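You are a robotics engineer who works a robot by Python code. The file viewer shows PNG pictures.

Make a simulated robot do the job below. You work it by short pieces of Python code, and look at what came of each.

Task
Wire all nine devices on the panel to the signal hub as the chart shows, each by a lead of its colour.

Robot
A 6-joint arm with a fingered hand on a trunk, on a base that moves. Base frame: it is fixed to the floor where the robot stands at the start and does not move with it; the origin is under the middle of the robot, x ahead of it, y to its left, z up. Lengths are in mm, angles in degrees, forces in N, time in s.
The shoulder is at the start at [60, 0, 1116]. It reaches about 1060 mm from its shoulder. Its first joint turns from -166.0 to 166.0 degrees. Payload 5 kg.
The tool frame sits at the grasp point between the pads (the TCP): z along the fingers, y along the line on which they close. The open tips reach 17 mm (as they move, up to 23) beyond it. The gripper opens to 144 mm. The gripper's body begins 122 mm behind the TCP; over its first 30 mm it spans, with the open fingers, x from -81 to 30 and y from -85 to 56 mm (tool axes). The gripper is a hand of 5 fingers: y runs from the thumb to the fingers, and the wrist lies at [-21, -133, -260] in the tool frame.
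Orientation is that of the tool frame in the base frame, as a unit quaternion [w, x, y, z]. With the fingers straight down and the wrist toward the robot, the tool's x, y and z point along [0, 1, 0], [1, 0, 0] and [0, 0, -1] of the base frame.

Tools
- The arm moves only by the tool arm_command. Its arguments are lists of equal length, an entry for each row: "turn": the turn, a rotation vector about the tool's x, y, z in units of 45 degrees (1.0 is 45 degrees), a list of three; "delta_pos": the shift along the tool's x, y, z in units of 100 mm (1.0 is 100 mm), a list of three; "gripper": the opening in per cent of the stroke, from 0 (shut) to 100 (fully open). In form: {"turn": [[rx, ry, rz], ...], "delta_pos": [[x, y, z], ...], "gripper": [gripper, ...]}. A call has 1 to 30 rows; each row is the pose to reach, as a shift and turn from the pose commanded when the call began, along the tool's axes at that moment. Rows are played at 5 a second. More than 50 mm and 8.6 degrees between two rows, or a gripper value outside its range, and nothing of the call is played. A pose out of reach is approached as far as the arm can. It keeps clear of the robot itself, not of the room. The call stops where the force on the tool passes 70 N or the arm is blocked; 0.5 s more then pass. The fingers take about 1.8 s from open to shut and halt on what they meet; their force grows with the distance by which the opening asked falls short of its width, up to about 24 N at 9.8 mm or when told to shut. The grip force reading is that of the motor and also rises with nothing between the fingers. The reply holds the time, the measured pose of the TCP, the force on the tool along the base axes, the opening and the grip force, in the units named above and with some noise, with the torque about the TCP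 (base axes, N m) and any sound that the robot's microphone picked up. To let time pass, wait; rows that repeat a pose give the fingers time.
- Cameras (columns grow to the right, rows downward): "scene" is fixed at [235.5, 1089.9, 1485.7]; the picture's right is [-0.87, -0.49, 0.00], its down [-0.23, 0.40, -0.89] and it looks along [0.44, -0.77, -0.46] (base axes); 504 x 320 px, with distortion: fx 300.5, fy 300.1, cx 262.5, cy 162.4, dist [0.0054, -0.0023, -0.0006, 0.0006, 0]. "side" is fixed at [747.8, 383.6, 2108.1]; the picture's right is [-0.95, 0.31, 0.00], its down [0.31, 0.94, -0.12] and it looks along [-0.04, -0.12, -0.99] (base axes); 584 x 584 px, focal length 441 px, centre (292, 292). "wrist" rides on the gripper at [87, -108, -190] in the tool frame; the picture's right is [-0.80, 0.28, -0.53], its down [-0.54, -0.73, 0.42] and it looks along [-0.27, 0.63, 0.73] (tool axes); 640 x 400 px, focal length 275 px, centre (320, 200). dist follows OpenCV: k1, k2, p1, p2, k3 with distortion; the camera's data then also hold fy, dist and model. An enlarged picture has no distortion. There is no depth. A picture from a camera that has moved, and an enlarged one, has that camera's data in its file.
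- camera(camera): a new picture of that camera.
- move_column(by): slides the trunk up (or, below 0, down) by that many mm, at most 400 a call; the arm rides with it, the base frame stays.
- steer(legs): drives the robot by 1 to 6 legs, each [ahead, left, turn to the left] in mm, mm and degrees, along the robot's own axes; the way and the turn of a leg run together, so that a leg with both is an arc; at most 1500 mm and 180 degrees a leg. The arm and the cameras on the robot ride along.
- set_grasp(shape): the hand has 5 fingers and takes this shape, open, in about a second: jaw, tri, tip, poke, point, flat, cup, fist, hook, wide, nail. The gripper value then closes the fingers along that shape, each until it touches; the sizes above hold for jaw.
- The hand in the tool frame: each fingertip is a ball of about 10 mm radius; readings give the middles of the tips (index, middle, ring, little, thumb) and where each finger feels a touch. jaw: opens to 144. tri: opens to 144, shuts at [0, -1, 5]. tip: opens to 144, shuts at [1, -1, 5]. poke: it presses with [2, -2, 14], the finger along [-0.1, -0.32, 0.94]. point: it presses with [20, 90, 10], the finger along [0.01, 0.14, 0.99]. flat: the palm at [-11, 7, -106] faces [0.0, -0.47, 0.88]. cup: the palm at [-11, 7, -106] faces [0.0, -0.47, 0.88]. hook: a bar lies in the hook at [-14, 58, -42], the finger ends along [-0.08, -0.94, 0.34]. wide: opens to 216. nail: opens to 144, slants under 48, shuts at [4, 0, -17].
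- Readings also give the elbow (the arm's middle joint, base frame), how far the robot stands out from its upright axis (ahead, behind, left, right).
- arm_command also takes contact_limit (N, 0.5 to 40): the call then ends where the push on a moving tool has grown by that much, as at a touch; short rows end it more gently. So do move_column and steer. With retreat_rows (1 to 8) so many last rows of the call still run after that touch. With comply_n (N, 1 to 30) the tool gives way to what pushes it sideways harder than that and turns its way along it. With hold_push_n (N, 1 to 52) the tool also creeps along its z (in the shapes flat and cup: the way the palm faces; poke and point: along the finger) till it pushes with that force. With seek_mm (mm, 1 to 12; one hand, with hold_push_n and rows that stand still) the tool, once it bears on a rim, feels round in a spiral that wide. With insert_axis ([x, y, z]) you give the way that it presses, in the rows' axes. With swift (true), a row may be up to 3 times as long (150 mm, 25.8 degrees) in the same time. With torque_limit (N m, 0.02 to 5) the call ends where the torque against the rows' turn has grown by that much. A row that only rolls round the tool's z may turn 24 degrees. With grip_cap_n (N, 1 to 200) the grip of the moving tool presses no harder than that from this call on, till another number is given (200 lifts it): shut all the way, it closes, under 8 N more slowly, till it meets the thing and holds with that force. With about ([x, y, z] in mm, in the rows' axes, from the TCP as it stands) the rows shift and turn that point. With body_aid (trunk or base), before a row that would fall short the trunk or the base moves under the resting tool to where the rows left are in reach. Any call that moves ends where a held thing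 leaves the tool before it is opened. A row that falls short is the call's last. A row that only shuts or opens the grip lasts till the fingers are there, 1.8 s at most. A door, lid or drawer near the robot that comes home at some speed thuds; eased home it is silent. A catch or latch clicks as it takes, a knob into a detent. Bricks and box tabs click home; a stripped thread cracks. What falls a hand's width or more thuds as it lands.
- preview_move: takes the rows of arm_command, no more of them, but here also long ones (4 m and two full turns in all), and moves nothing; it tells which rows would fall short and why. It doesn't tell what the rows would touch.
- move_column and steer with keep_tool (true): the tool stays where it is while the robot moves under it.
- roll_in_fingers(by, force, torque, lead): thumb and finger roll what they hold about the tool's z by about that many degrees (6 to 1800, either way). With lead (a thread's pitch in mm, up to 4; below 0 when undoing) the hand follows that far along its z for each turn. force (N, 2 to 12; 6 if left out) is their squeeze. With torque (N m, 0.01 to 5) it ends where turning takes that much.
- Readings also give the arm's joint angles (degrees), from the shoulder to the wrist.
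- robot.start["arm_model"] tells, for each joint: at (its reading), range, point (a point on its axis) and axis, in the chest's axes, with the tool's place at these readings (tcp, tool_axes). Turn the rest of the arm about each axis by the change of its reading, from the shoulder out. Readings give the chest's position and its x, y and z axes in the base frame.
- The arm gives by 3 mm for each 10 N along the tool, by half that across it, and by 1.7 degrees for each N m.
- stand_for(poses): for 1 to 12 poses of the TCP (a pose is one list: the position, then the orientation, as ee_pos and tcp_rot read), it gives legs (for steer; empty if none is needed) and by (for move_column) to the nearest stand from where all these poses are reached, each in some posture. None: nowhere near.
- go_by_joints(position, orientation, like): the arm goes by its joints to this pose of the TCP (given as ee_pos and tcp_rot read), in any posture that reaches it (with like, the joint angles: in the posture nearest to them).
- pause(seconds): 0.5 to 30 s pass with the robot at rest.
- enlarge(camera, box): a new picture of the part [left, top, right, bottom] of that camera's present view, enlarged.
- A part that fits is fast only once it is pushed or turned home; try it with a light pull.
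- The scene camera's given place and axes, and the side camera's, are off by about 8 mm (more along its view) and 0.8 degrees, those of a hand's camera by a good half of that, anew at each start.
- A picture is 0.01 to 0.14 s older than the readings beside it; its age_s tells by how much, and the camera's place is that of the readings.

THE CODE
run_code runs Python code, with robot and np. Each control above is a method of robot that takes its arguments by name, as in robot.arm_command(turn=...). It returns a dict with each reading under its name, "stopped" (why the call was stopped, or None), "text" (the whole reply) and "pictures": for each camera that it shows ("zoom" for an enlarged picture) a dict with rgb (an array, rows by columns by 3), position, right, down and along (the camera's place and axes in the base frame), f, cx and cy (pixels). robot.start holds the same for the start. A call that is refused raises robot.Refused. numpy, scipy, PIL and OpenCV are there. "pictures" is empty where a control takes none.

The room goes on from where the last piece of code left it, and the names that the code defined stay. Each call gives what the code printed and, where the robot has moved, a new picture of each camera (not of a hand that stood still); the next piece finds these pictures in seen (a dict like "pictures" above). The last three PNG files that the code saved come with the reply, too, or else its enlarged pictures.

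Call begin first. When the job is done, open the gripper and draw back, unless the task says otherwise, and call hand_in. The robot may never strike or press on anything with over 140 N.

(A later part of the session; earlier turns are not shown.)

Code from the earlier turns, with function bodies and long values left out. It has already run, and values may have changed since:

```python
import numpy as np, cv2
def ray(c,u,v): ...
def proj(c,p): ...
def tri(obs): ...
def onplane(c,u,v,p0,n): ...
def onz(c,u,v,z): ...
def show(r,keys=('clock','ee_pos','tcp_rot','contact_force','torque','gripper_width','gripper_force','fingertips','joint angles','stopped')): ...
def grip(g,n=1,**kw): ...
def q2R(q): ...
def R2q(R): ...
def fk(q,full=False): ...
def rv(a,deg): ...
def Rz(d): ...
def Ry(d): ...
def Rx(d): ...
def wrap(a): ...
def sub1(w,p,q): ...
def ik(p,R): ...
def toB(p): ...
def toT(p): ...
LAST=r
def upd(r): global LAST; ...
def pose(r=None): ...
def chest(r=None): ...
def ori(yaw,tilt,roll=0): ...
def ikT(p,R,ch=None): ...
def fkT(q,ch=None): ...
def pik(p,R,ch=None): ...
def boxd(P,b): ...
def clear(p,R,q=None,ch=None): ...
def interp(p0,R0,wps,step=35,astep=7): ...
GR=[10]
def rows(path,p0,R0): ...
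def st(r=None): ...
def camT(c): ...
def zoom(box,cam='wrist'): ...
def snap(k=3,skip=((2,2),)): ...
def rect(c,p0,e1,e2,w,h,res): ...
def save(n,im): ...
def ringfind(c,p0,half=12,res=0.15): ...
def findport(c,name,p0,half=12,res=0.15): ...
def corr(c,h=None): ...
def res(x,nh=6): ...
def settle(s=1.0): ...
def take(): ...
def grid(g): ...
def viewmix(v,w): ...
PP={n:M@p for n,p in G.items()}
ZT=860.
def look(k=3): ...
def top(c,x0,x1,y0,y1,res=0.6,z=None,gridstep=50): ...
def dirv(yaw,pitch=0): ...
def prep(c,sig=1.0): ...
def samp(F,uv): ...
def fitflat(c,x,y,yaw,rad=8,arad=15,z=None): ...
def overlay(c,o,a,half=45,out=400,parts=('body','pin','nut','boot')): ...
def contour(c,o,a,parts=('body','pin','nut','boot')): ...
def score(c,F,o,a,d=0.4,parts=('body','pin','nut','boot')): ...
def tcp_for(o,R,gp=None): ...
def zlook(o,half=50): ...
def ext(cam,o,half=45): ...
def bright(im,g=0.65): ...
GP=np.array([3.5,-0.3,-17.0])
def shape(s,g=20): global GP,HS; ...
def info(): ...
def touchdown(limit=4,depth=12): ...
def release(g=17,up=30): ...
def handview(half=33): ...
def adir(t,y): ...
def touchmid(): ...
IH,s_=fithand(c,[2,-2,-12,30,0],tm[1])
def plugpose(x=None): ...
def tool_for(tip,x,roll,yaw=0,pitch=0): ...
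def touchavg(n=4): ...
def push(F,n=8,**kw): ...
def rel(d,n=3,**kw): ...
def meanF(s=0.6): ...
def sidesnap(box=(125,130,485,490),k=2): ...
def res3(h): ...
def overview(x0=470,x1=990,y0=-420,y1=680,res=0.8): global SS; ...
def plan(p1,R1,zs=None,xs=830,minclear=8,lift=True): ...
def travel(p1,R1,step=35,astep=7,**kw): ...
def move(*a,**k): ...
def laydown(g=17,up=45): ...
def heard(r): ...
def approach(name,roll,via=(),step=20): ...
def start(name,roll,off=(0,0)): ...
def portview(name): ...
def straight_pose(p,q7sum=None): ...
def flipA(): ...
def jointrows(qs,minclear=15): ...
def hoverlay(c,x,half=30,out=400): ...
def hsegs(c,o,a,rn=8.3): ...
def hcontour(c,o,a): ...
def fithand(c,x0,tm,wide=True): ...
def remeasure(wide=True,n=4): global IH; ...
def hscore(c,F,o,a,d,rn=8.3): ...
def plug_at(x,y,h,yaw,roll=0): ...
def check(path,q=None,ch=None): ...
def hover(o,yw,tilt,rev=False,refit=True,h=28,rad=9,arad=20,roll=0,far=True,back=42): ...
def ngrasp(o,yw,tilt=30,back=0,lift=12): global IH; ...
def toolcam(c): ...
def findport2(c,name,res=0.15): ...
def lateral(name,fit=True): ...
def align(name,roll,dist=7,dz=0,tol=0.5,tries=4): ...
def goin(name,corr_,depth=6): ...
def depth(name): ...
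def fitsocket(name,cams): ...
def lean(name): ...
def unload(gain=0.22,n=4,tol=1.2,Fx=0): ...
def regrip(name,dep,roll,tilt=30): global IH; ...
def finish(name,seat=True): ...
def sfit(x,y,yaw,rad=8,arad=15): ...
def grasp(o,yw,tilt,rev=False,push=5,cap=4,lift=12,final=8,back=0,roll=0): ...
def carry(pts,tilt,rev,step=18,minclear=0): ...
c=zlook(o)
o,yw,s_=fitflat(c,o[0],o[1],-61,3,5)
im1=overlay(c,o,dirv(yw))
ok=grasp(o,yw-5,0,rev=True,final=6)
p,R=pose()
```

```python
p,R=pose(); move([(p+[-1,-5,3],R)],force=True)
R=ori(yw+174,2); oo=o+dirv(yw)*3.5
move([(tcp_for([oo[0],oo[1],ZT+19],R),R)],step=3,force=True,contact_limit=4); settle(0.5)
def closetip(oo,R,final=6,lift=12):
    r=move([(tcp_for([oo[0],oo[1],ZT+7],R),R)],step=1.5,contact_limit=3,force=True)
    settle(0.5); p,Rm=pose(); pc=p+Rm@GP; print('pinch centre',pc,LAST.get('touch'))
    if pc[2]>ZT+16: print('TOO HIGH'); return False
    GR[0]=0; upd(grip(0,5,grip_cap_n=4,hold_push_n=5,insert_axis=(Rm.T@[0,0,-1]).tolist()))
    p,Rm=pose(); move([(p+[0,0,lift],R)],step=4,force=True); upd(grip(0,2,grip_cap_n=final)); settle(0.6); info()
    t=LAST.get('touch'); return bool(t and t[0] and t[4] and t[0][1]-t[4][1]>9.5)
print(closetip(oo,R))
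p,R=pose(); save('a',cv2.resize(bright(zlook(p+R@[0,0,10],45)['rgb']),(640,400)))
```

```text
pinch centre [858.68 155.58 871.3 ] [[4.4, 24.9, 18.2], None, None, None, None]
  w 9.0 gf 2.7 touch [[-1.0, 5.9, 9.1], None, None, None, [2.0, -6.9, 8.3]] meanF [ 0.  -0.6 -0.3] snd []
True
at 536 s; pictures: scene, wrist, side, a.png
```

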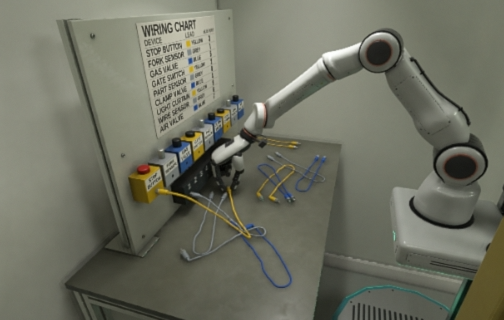

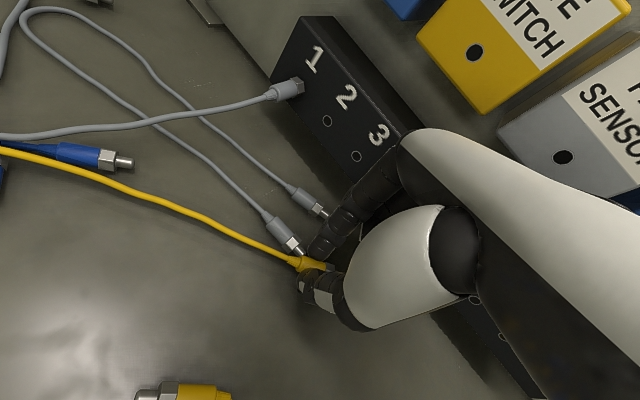

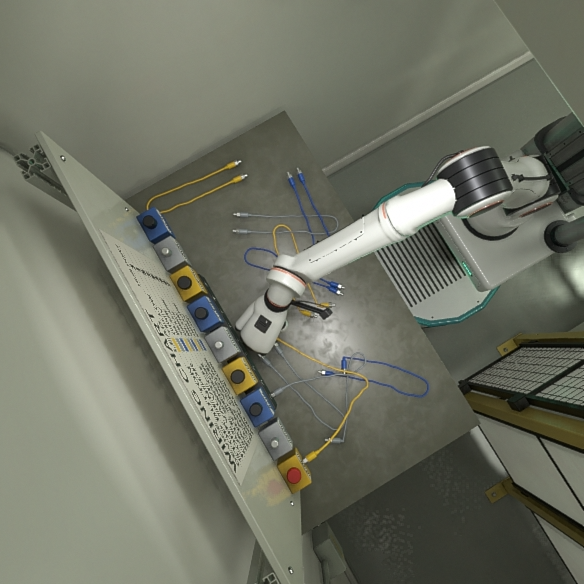

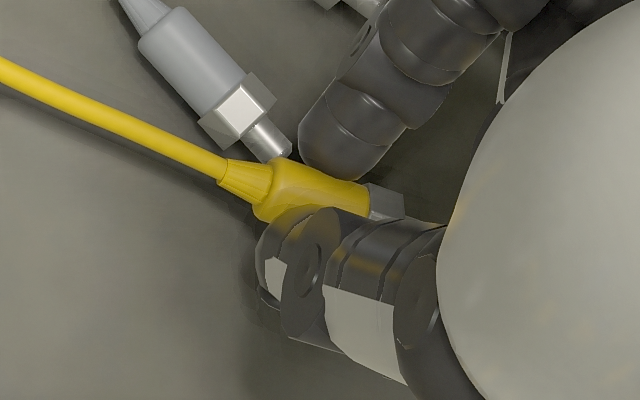

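```python
carry([(830,160,25,-60),(790,190,25,-35),(775,215,24,-15)],2,True,step=8,minclear=-3)
q=laydown(); st()
travel([730,100,980],ori(20,15)); v=look()
save('a',top(v,650,950,0,450,0.5))
```

```text
w 9.4 gf 2.6 touch [[1.1, 5.9, 7.5], None, None, None, [0.8, -6.9, 7.9]] meanF None snd []
laid at [776.28 216.59 873.6 ]
t 545.6 p [776.9 217.2 922.2] F [-0.1  0.5 -0.3] w 24.2 gf 0.0 q [8, 36, 0, 87, 23, 72, -126]
at 552 s; pictures: scene, wrist, side, a.png
```

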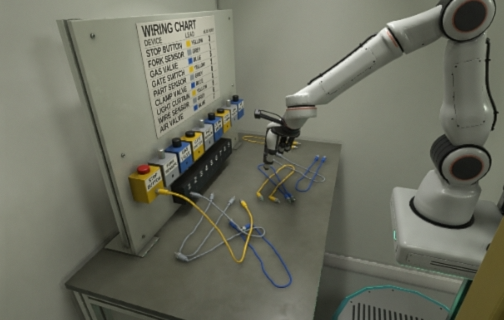

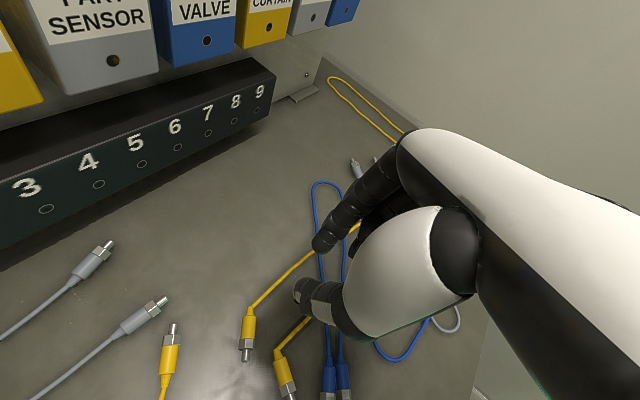

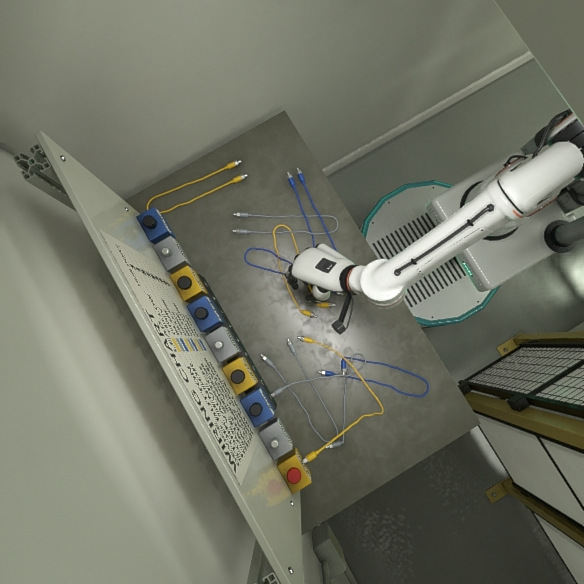

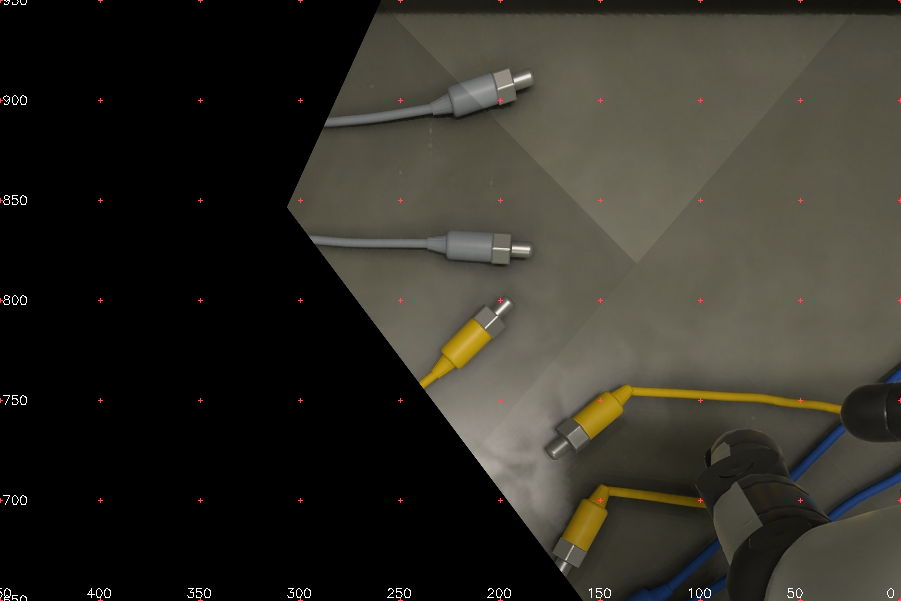

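```python
o,yw,s_=fitflat(v,827,215,-93,5,10); print(o,yw,s_)
R=ori(yw+180,6); travel(tcp_for(o+[0,0,55],R),R,xs=850)
ok=grasp(o,yw,6,rev=True,final=6,back=2); print(ok); st()
if ok:
    carry([(830,150,28,-90),(840,60,28,-90),(845,-20,28,-92)],6,True,step=10,minclear=-3)
    settle(0.5); save('a',overview(600,990,-250,550))
```

```text
[827.44 215.79 867.5 ] -93.58902617500485 0.5702238961298396
pinch centre [825.92 217.21 872.42] err [ 0.68 -1.6 ] [[5.4, 23.3, 17.7], None, None, None, None]
  w 5.1 gf 6.7 touch [[1.3, 6.0, 8.2], None, None, None, [-0.1, -7.1, 6.8]] meanF [-0.   0.3 -0.1] snd []
True
t 566.4 p [826.2 217.3 886.9] F [-0.5 -0.1 -0.6] w 5.1 gf 6.7 q [-2, 28, 0, 107, 13, 9, -10]
  w 5.5 gf 5.7 touch [[1.6, 4.5, 8.3], None, None, None, [0.4, -7.3, 8.0]] meanF None snd []
at 573 s; pictures: scene, wrist, side, a.png
```

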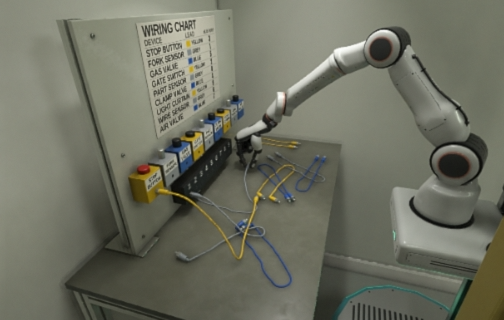

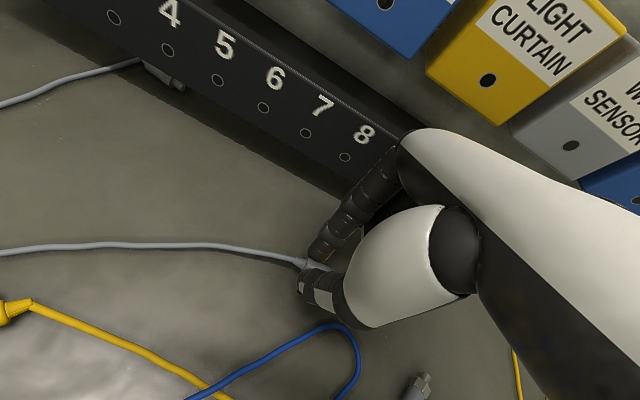

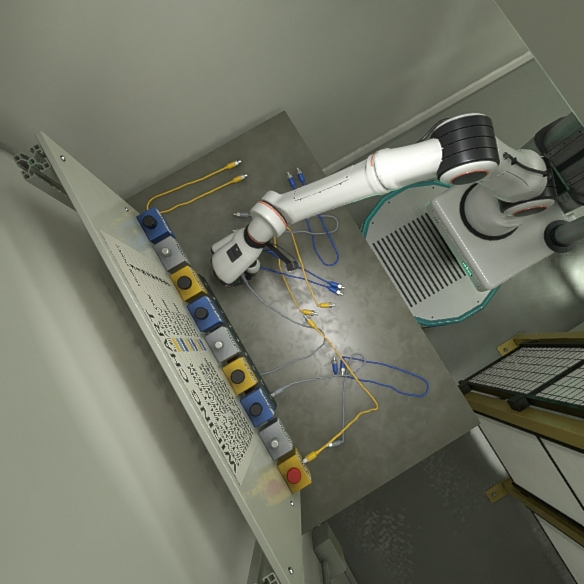

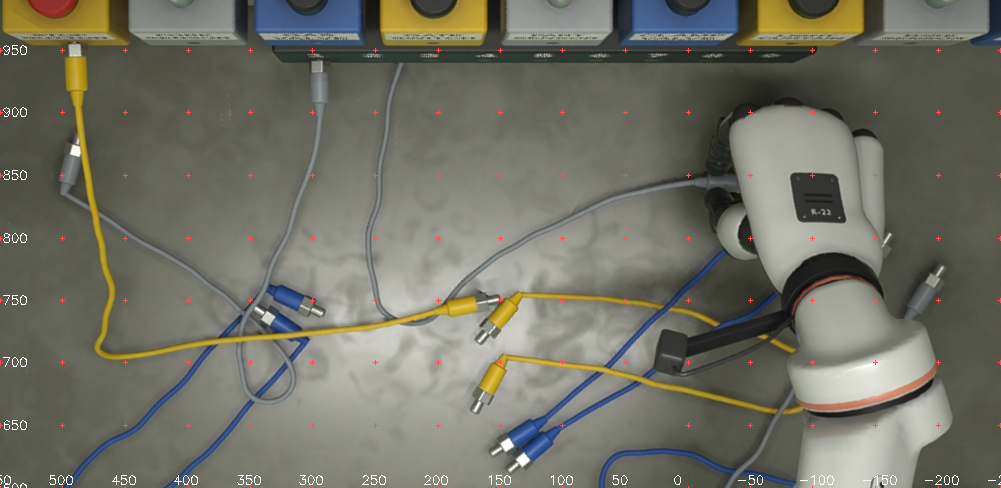

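```python
carry([(820,-5,26,-70,2),(795,15,25,-35,-3),(805,20,24,-15,-4)],0,True,step=8,minclear=-3)
q=laydown(); st()
shape('nail',20)
travel([740,-70,970],ori(10,20)); v=look()
save('a',top(v,680,950,-150,250,0.5))
```

```text
w 5.8 gf 6.3 touch [[0.9, 5.4, 8.3], None, None, None, [0.1, -7.3, 6.8]] meanF None snd []
laid at [805.5   21.3  874.82]
t 582.5 p [805.3  21.6 924.4] F [ 0.5 -0.2  0.5] w 22.9 gf 0.0 q [24, 45, 0, 71, 14, 85, -141]
at 593 s; pictures: scene, wrist, side, a.png
```

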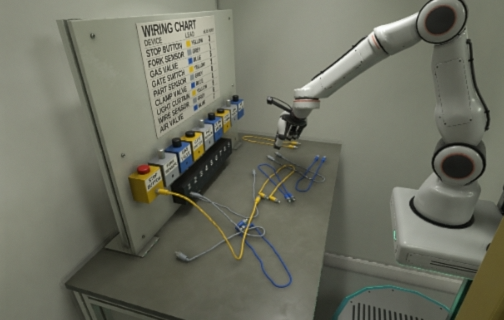

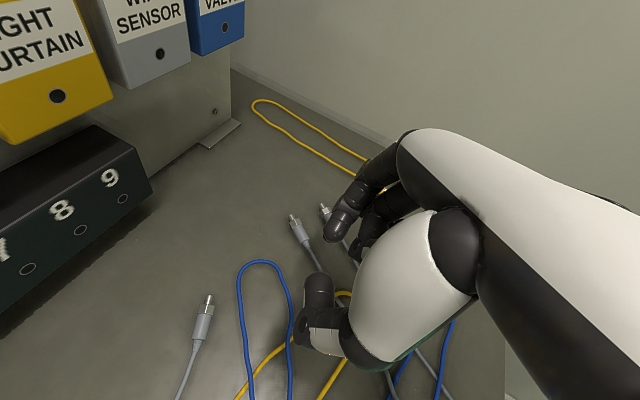

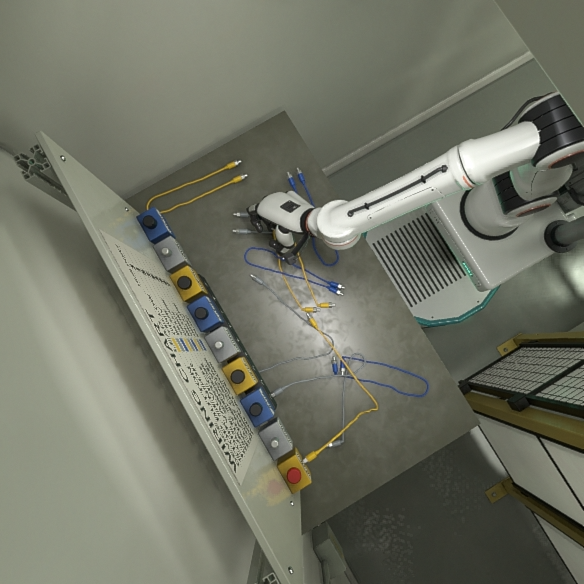

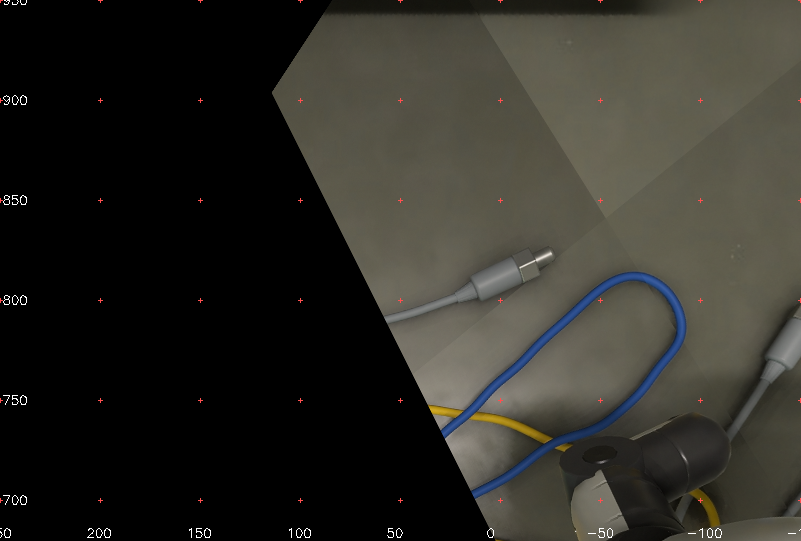

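```python
CARRY=20
def ngrasp(o,yw,tilt=32,back=1,lift=12):
    global IH
    R=ori(yw,tilt); o=o-back*dirv(yw)
    move([(tcp_for([o[0],o[1],ZT+34],R),R)],step=12,minclear=-5); settle(0.5)
    move([(tcp_for([o[0],o[1],ZT+21],R),R)],step=4,force=True,contact_limit=4); settle(0.5)
    for i in range(2):
        move([(tcp_for([o[0],o[1],ZT+5],R),R)],step=1.5,contact_limit=3+i,force=True)
        settle(0.5); p,Rm=pose(); pc=p+Rm@GP
        if pc[2]<ZT+14.5: break
    print('pinch centre',pc,'err',(Rz(-yw)@(pc-o))[:2],LAST.get('touch'))
    if pc[2]>ZT+14.5: print('TOO HIGH'); return False
    GR[0]=0
    upd(grip(0,5,grip_cap_n=5,hold_push_n=4,insert_axis=(Rm.T@[0,0,-1]).tolist()))
    p,Rm=pose(); move([(p+[0,0,lift],Rm)],step=4,force=True)
    for f in (8,13,CARRY): upd(grip(0,2,grip_cap_n=f))
    settle(0.6); info(); IH=np.array([1.1,-2,-14,tilt,0.])
    t=LAST.get('touch'); return bool(t and t[0] and t[4] and t[0][1]-t[4][1]>10.5)
o,yw,s_=fitflat(v,811,1,-65,5,10); print(o,yw,s_)
hover(o,-55,32,refit=False); c=zlook(o); o,yw,s_=fitflat(c,o[0],o[1],yw,4,10); print(o,yw,s_); im1=overlay(c,o,dirv(yw))
ok=ngrasp(o,-56); print(ok); st()
ims=[im1]
if ok: ims.append(remeasure())
save('a',np.hstack(ims))
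```

```text
[810.23   3.17 867.5 ] -64.8320932794207 0.4632567962010699
[811.19   2.34 867.5 ] -66.83153053687855 0.6499022953752157
pinch centre [812.12   3.05 871.85] err [0.94 1.17] None
  w 4.9 gf 19.9 touch [[3.7, 5.6, -14.1], None, None, None, [0.9, -7.4, -15.4]] meanF [ 0.1 -0.3 -0.3] snd []
True
t 610.6 p [814.   -1.6 865.7] F [-0.2  0.4 -0.2] w 4.9 gf 19.9 q [-4, 55, 0, 72, -72, 96, 149]
in hand [  1.79  -2.13 -12.73  32.44   0.41] 0.62 touch [  2.75  -1.32 -14.77] 13.0 w 4.9 19.9
at 613 s; pictures: scene, wrist, side, a.png
```

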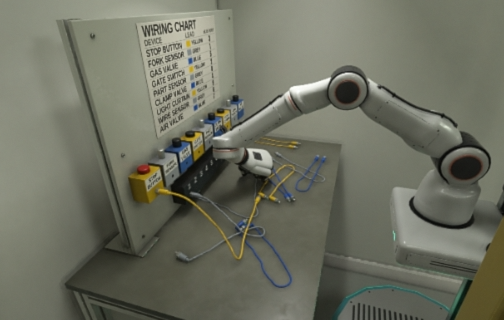

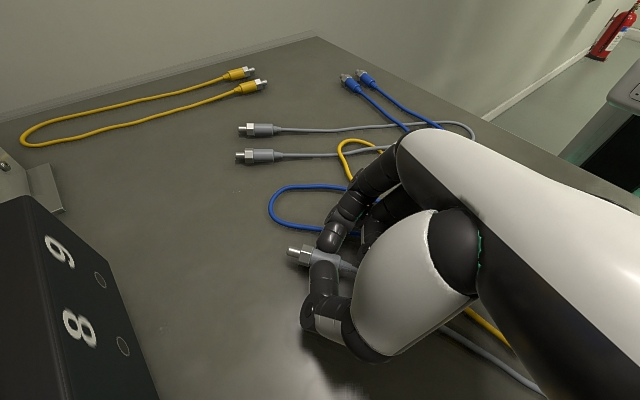

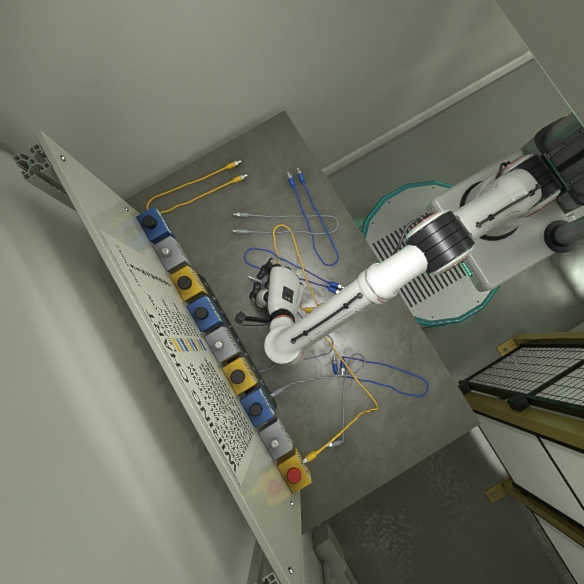

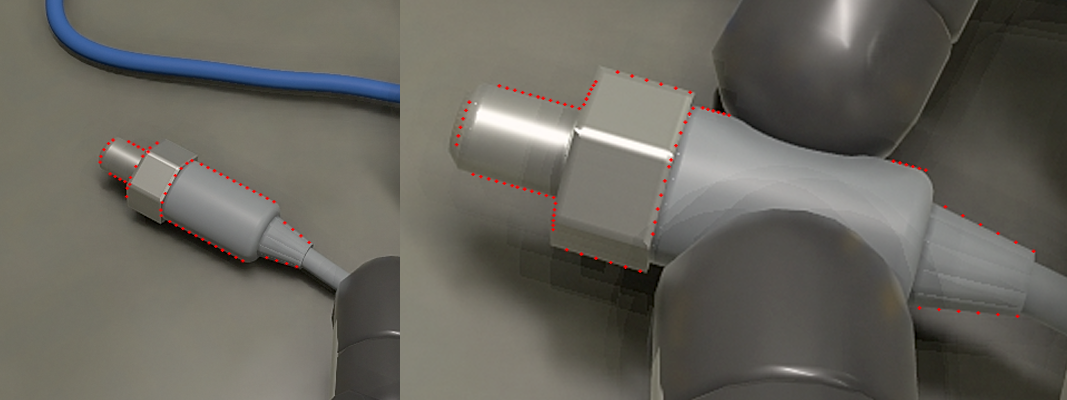

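```python
CAP=[20]
def setforce(f=10):
    g=LAST['gripper_force']
    if abs(g-f)>3 and GR[0]==0:
        CAP[0]=f if g>f else 2.2*f
        upd(grip(0,2,grip_cap_n=CAP[0]))
        g=LAST['gripper_force']
        if g<f-3: CAP[0]=2.2*f; upd(grip(0,2,grip_cap_n=CAP[0]))
    return LAST['gripper_force']
print(setforce())
p,R=pose()
move([(p+[-15,0,50],R),plug_at(760,-90,150,-40),plug_at(680,-210,200,-25,10)],step=18,astep=5); settle(0.5); info(); st()
save('a',overview(500,990,-350,550))
```

```text
10.4
  w 4.8 gf 10.0 touch [[5.6, 6.1, -13.1], None, None, None, [2.1, -8.3, -15.0]] meanF [-0.2  0.  -0.5] snd []
t 619.1 p [ 684.5 -214.1 1047.5] F [ 0.4 -1.1  0.3] w 4.8 gf 10.0 q [28, 10, 0, 112, -58, 43, 122]
at 619 s; pictures: scene, wrist, side, a.png
```

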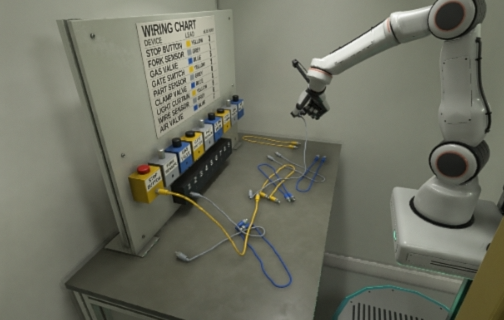

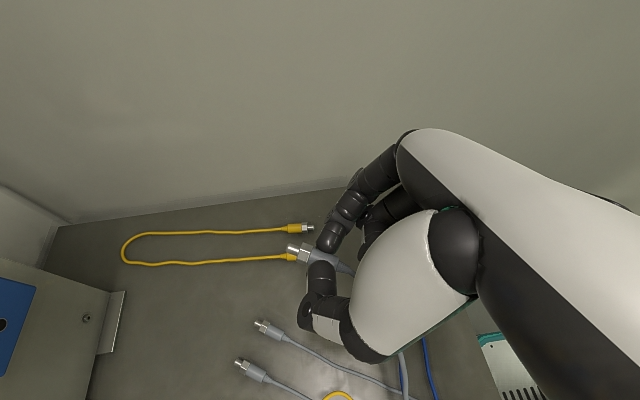

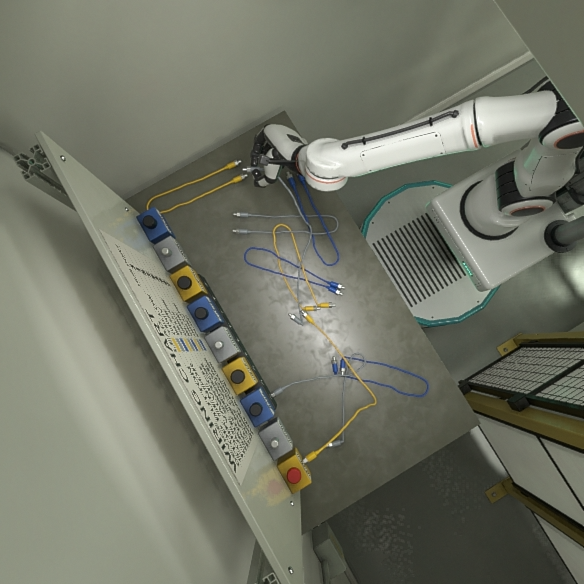

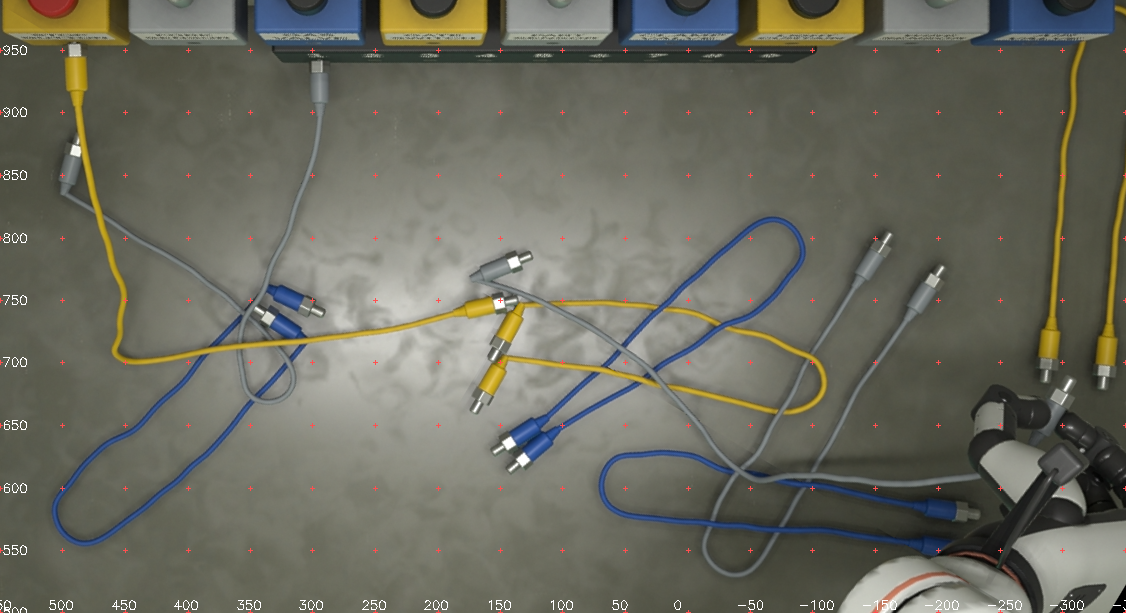

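```python
def approach(name,roll,via=(),step=20):
    port=PP[name]
    move(list(via)+[tool_for(port-[60,0,0],IH,roll),tool_for(port-[24,0,0],IH,roll)],step=step,astep=5,minclear=0)
    setforce(); return remeasure(n=3)
approach('d8',15,via=[plug_at(800,-160,200,-5,12)])
cr,im=align('d8',15)
d,F=goin('d8',cr,depth=7); info()
x,im2=lean('d8')
save('a',np.hstack([im,im2]))
```

```text
in hand [  2.8   -2.5  -11.92  30.45   3.8 ] 0.57 touch [  3.5   -1.95 -14.15] 13.7 w 4.8 10.0
in hand [  3.07  -2.53 -11.88  27.53   2.43] 0.61 touch [  3.25  -2.05 -14.  ] 14.3 w 4.8 10.0
 lateral 1.95 along [ 0.    0.98 -0.21] score 0.66 port seen [ 0.   -2.51  0.95] tip [-7.25  0.22  4.1 ] dir [1.   0.01 0.06]
in hand [  2.86  -2.55 -12.15  28.39   1.63] 0.61 touch [  3.65  -2.25 -14.2 ] 13.9 w 4.8 10.1
 lateral -0.55 along [ 0.    0.98 -0.21] score 0.69 port seen [ 0.   -0.28  0.62] tip [-6.8  -0.96  0.03] dir [1.   0.03 0.05]
after [ 5.65  0.07 -1.07] F [-1.23 -0.57  0.15] stopped []
  w 5.0 gf 10.0 touch [[4.1, 5.5, -12.9], None, None, None, [1.9, -7.7, -14.0]] meanF [-1.2 -0.6  0.1] snd []
 in socket: depth,yaw,pitch [5.53 1.32 6.75] 1.28
at 633 s; pictures: scene, wrist, side, a.png
```

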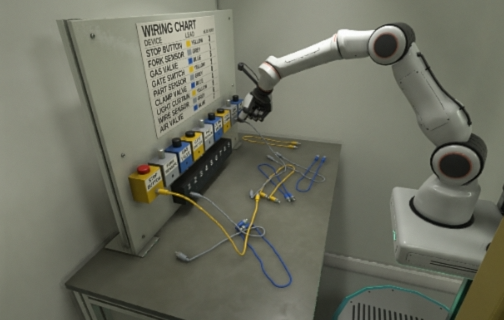

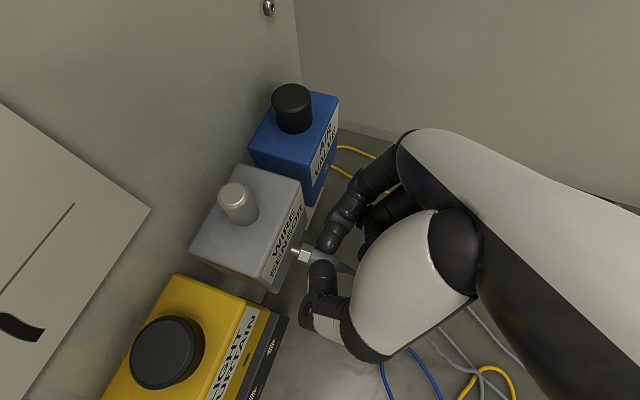

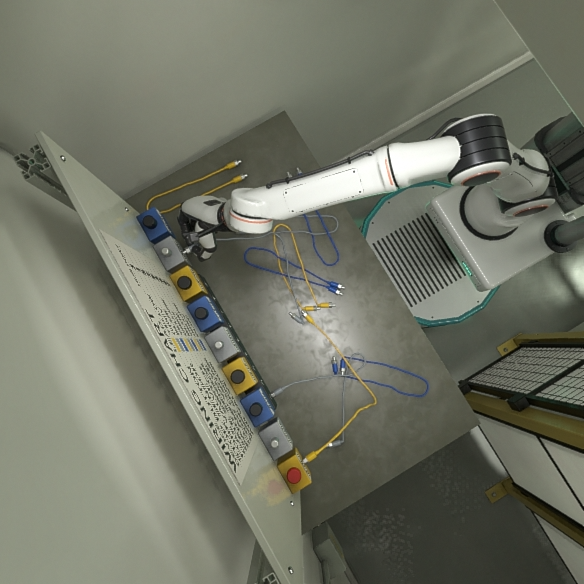

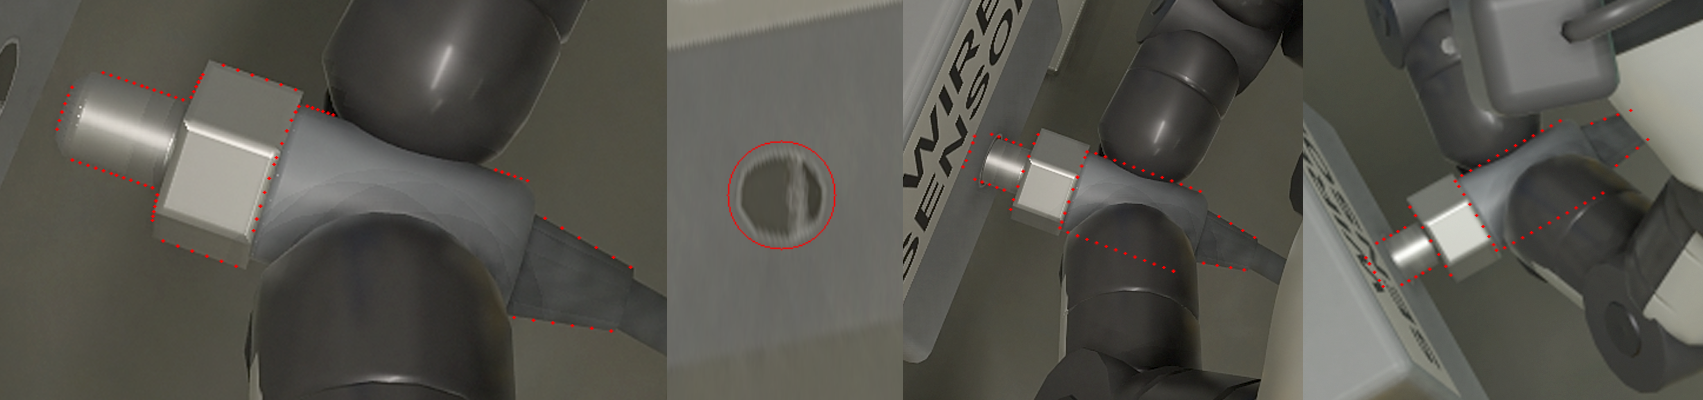

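```python
def home(name,F=18,n=10):
    r=push(F,n,grip_cap_n=200); sn=bool(heard(r)); print(' push',depth(name),toT(r['contact_force']),heard(r),r['stopped']); info(); return sn
rel([0,0.3,1.5],1)
sn=home('d8'); x,im2=lean('d8'); save('a',im2)
```

```text
push [ 9.34 -2.83  2.02] [-19.41  -0.97  -1.3 ] [] None
  w 4.6 gf 23.9 touch [[4.0, 5.1, -10.1], None, None, None, [2.9, -8.2, -11.0]] meanF [-13.5  -0.8  -0.8] snd []
 in socket: depth,yaw,pitch [7.35 4.36 4.93] 1.24
at 635 s; pictures: scene, wrist, side, a.png
```

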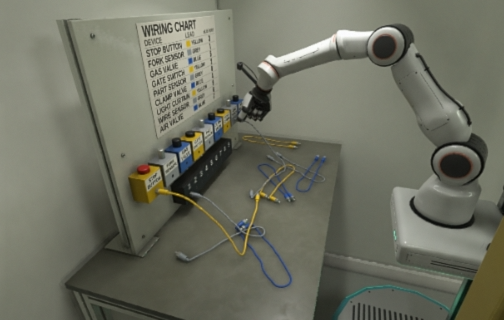

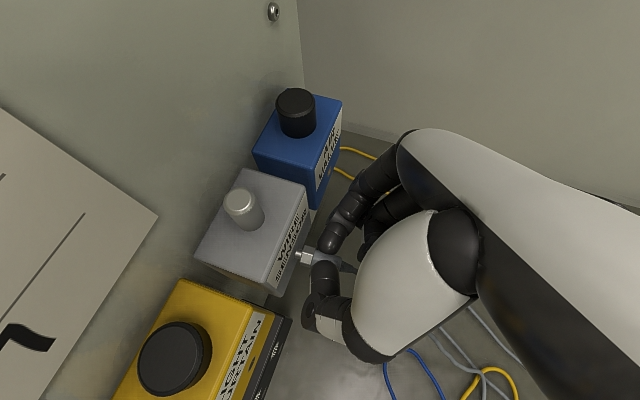

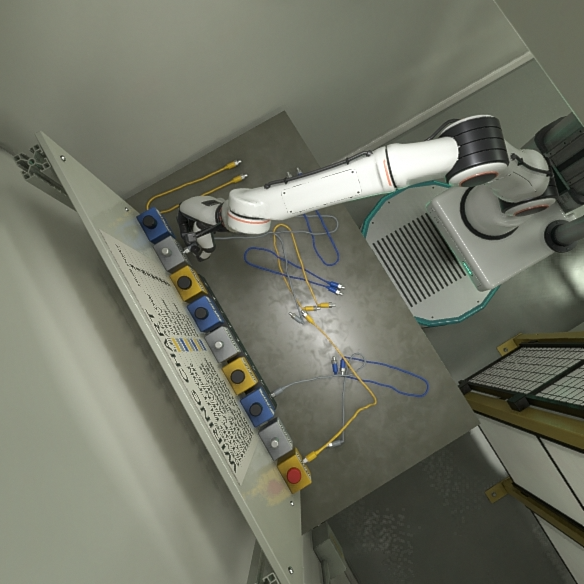

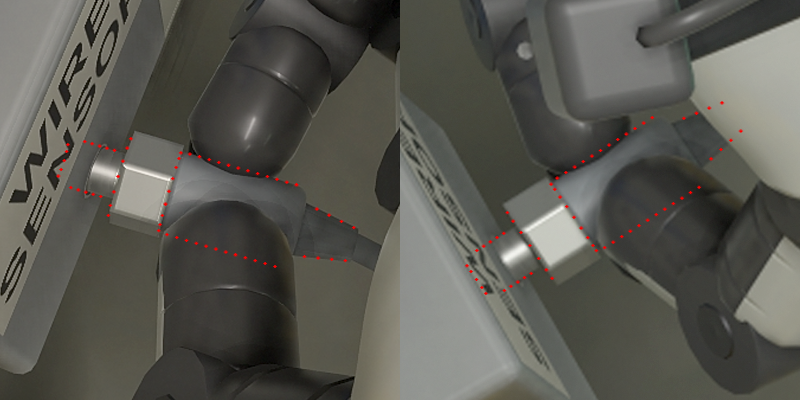

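```python
def loosen(name):
    upd(grip(0,1,grip_cap_n=12)); unload(Fx=-1)
    GR[0]=13; upd(grip(13,4)); settle(0.8); x,im=lean(name); return x,im
x,im1=loosen('d8')
regrip('d8',x[0],15); sn=home('d8',20)
x,im2=lean('d8'); save('a',np.hstack([im1,im2]))
```

```text
unloaded [-2.6  -1.54  0.07]
 in socket: depth,yaw,pitch [7.39 2.9  4.12] 1.32
[7.22 0.72 0.37]
 unloaded [-0.44 -0.25 -0.06]
  w 8.9 gf 11.8 touch [[4.7, 7.1, -16.5], None, None, None, [2.2, -7.4, -17.3]] meanF [-1.2 -0.3  0.3] snd []
 push [12.35 -1.5  -1.58] [-19.72  -0.08  -0.3 ] [] None
  w 8.9 gf 24.0 touch [[4.2, 6.4, -16.1], None, None, None, [2.0, -6.6, -15.5]] meanF [-15.4  -0.1  -0.1] snd []
 in socket: depth,yaw,pitch [9.15 4.87 7.17] 1.17
at 653 s; pictures: scene, wrist, side, a.png
```

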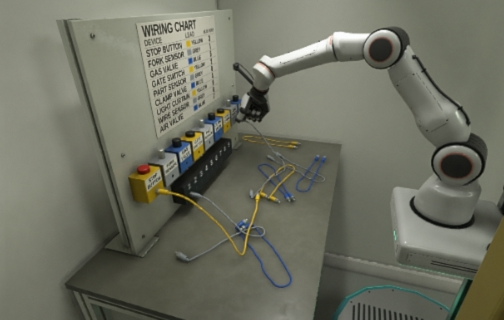

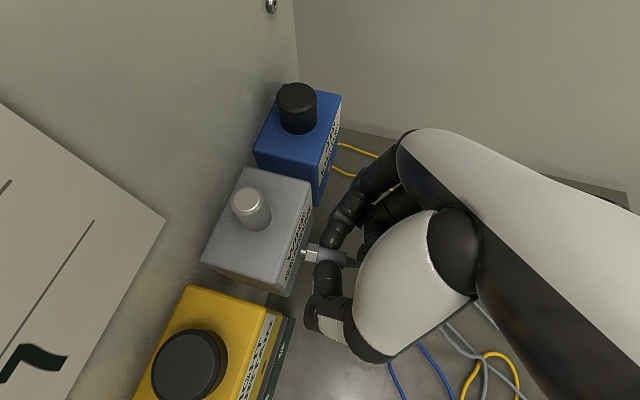

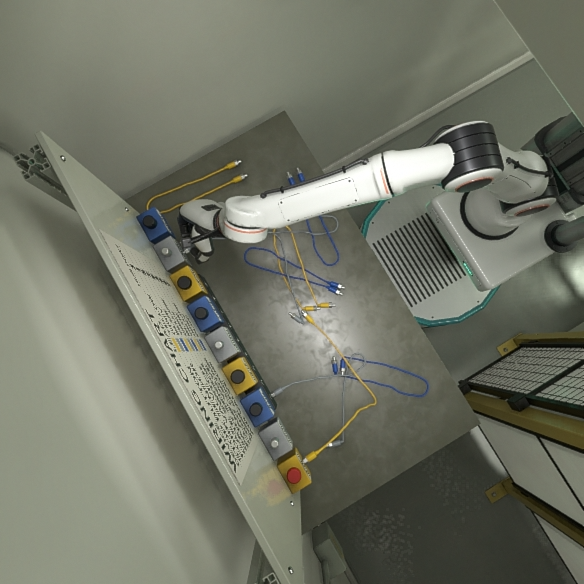

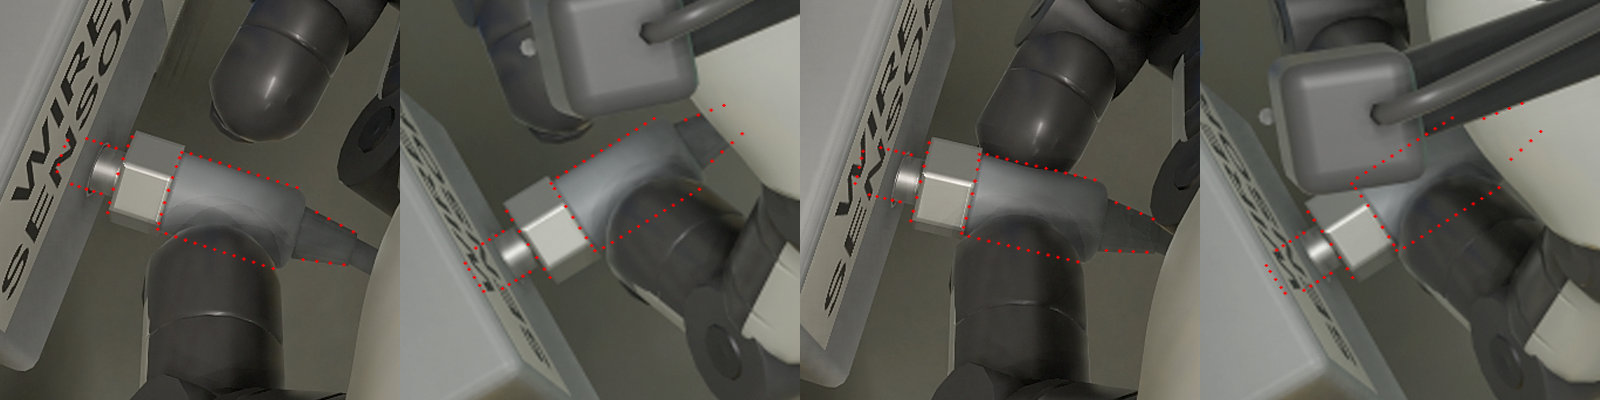

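```python
def pushshift(name,F,d,n=8):
    p,R=pose(); dd=R.T@np.asarray(d,float)/100
    r=upd(robot.arm_command(turn=[[0,0,0]]*n,delta_pos=[(dd*min(1,(i+1)/4)).tolist() for i in range(n)],gripper=[0]*n,hold_push_n=F,insert_axis=(R.T@[1,0,0]).tolist(),grip_cap_n=200))
    print(' push',depth(name),toT(r['contact_force']),heard(r),r['stopped']); info(); return bool(heard(r))
sn=pushshift('d8',24,[0,2.2,2.8])
x,im2=lean('d8'); save('a',im2)
```

```text
push [17.89 -0.91  1.95] [-21.43  -2.15   0.  ] ['heard: snap'] None
  w 9.4 gf 23.7 touch [[4.2, 7.0, -15.6], None, None, None, [-0.1, -6.7, -18.5]] meanF [-20.8  -2.1  -1. ] snd ['heard: snap']
 in socket: depth,yaw,pitch [12.85  1.1  -2.74] 1.07
at 655 s; pictures: scene, wrist, side, a.png
```

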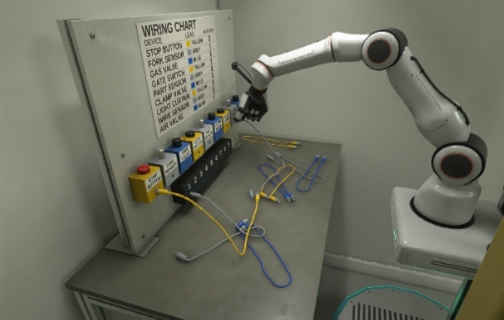

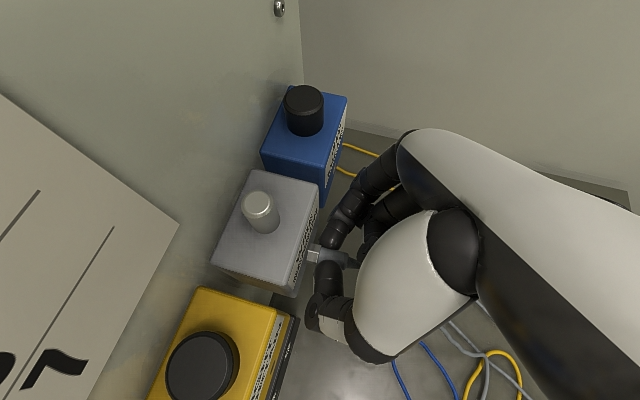

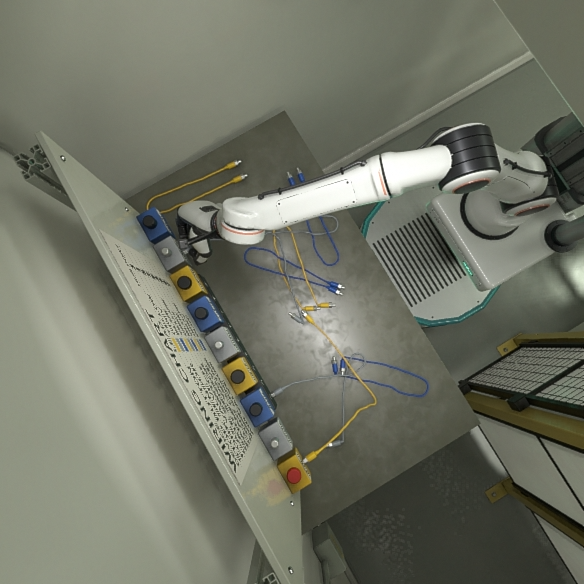

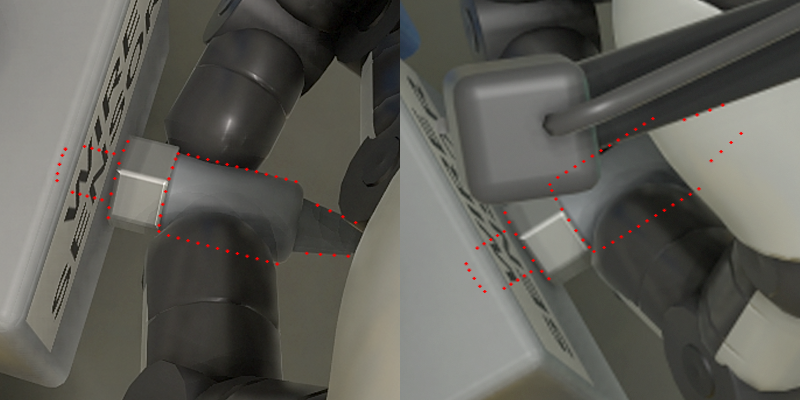

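```python
print(finish('d8',seat=False))
def park(): travel([640,-230,1150],ori(80,5)); settle(0.8)
park()
save('a',overview(470,990,-300,680,0.7))
```

```text
pull [ 6.16 -5.2  -1.51] moved -3.1 FAST
True
at 673 s; pictures: scene, wrist, side, a.png
```

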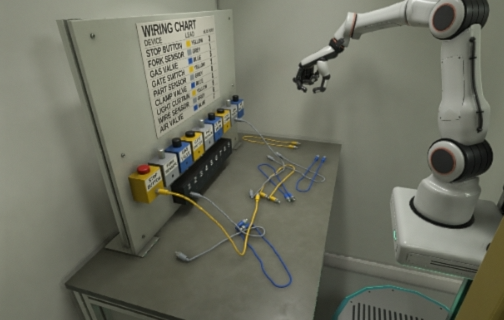

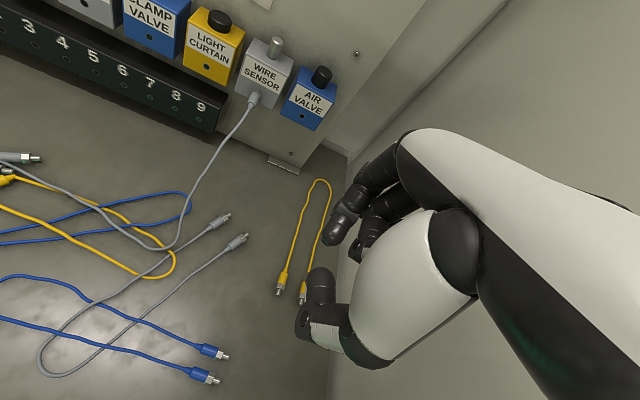

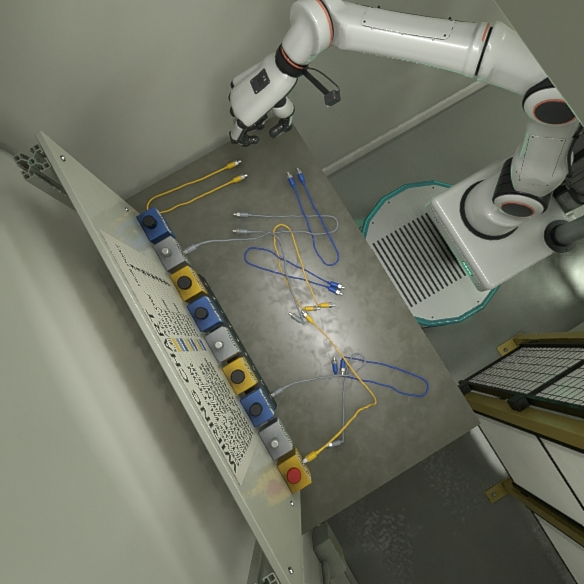

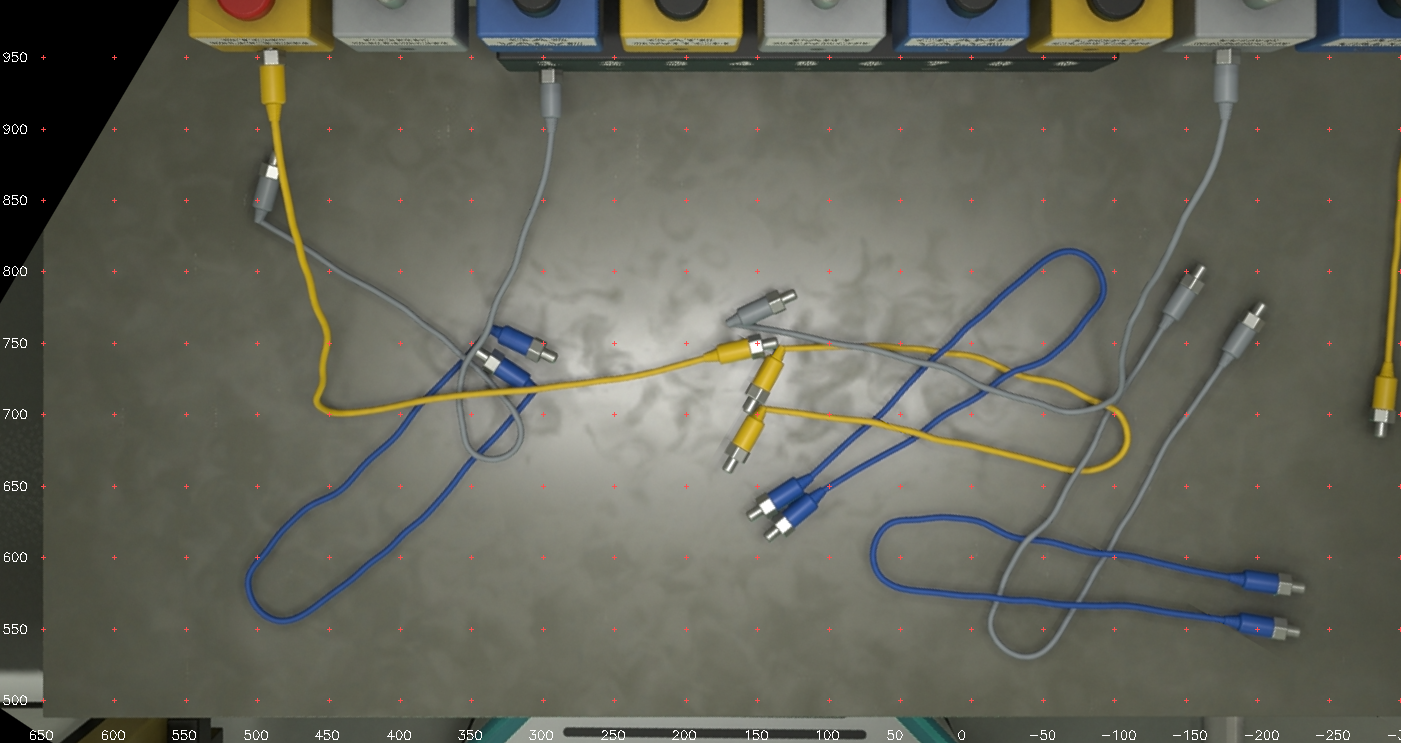

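```python
o,yw=sfit(685,158,150)
GR[0]=19
_=hover(o,163,10,refit=False,h=34); c=zlook(o); o,yw,s_=fitflat(c,o[0],o[1],yw,4,10); print(o,yw,s_); im1=overlay(c,o,dirv(yw),half=60)
ok=ngrasp(o,yw+12,tilt=10); print(ok); st()
ims=[im1]
if ok: setforce(); ims.append(remeasure(n=3))
save('a',np.hstack(ims))
```

```text
sfit [687.25 156.27 867.5 ] 150.2 0.86
[686.74 155.84 867.5 ] 147.96273495583696 1.1971483201436375
pinch centre [685.58 156.15 870.85] err [2.2 0.1] None
  w 5.9 gf 19.8 touch [[4.3, 5.1, -13.3], None, None, None, [3.2, -8.1, -15.8]] meanF [ 0.   0.  -0.3] snd []
True
t 693.1 p [686.8 155.5 863.4] F [-0.8 -0.  -1. ] w 5.9 gf 19.8 q [16, 36, 0, 100, 24, 72, -131]
in hand [  2.34  -2.28 -12.7    7.92   2.24] 0.73 touch [  3.85  -1.85 -14.35] 13.9 w 5.6 10.3
at 695 s; pictures: scene, wrist, side, a.png
```

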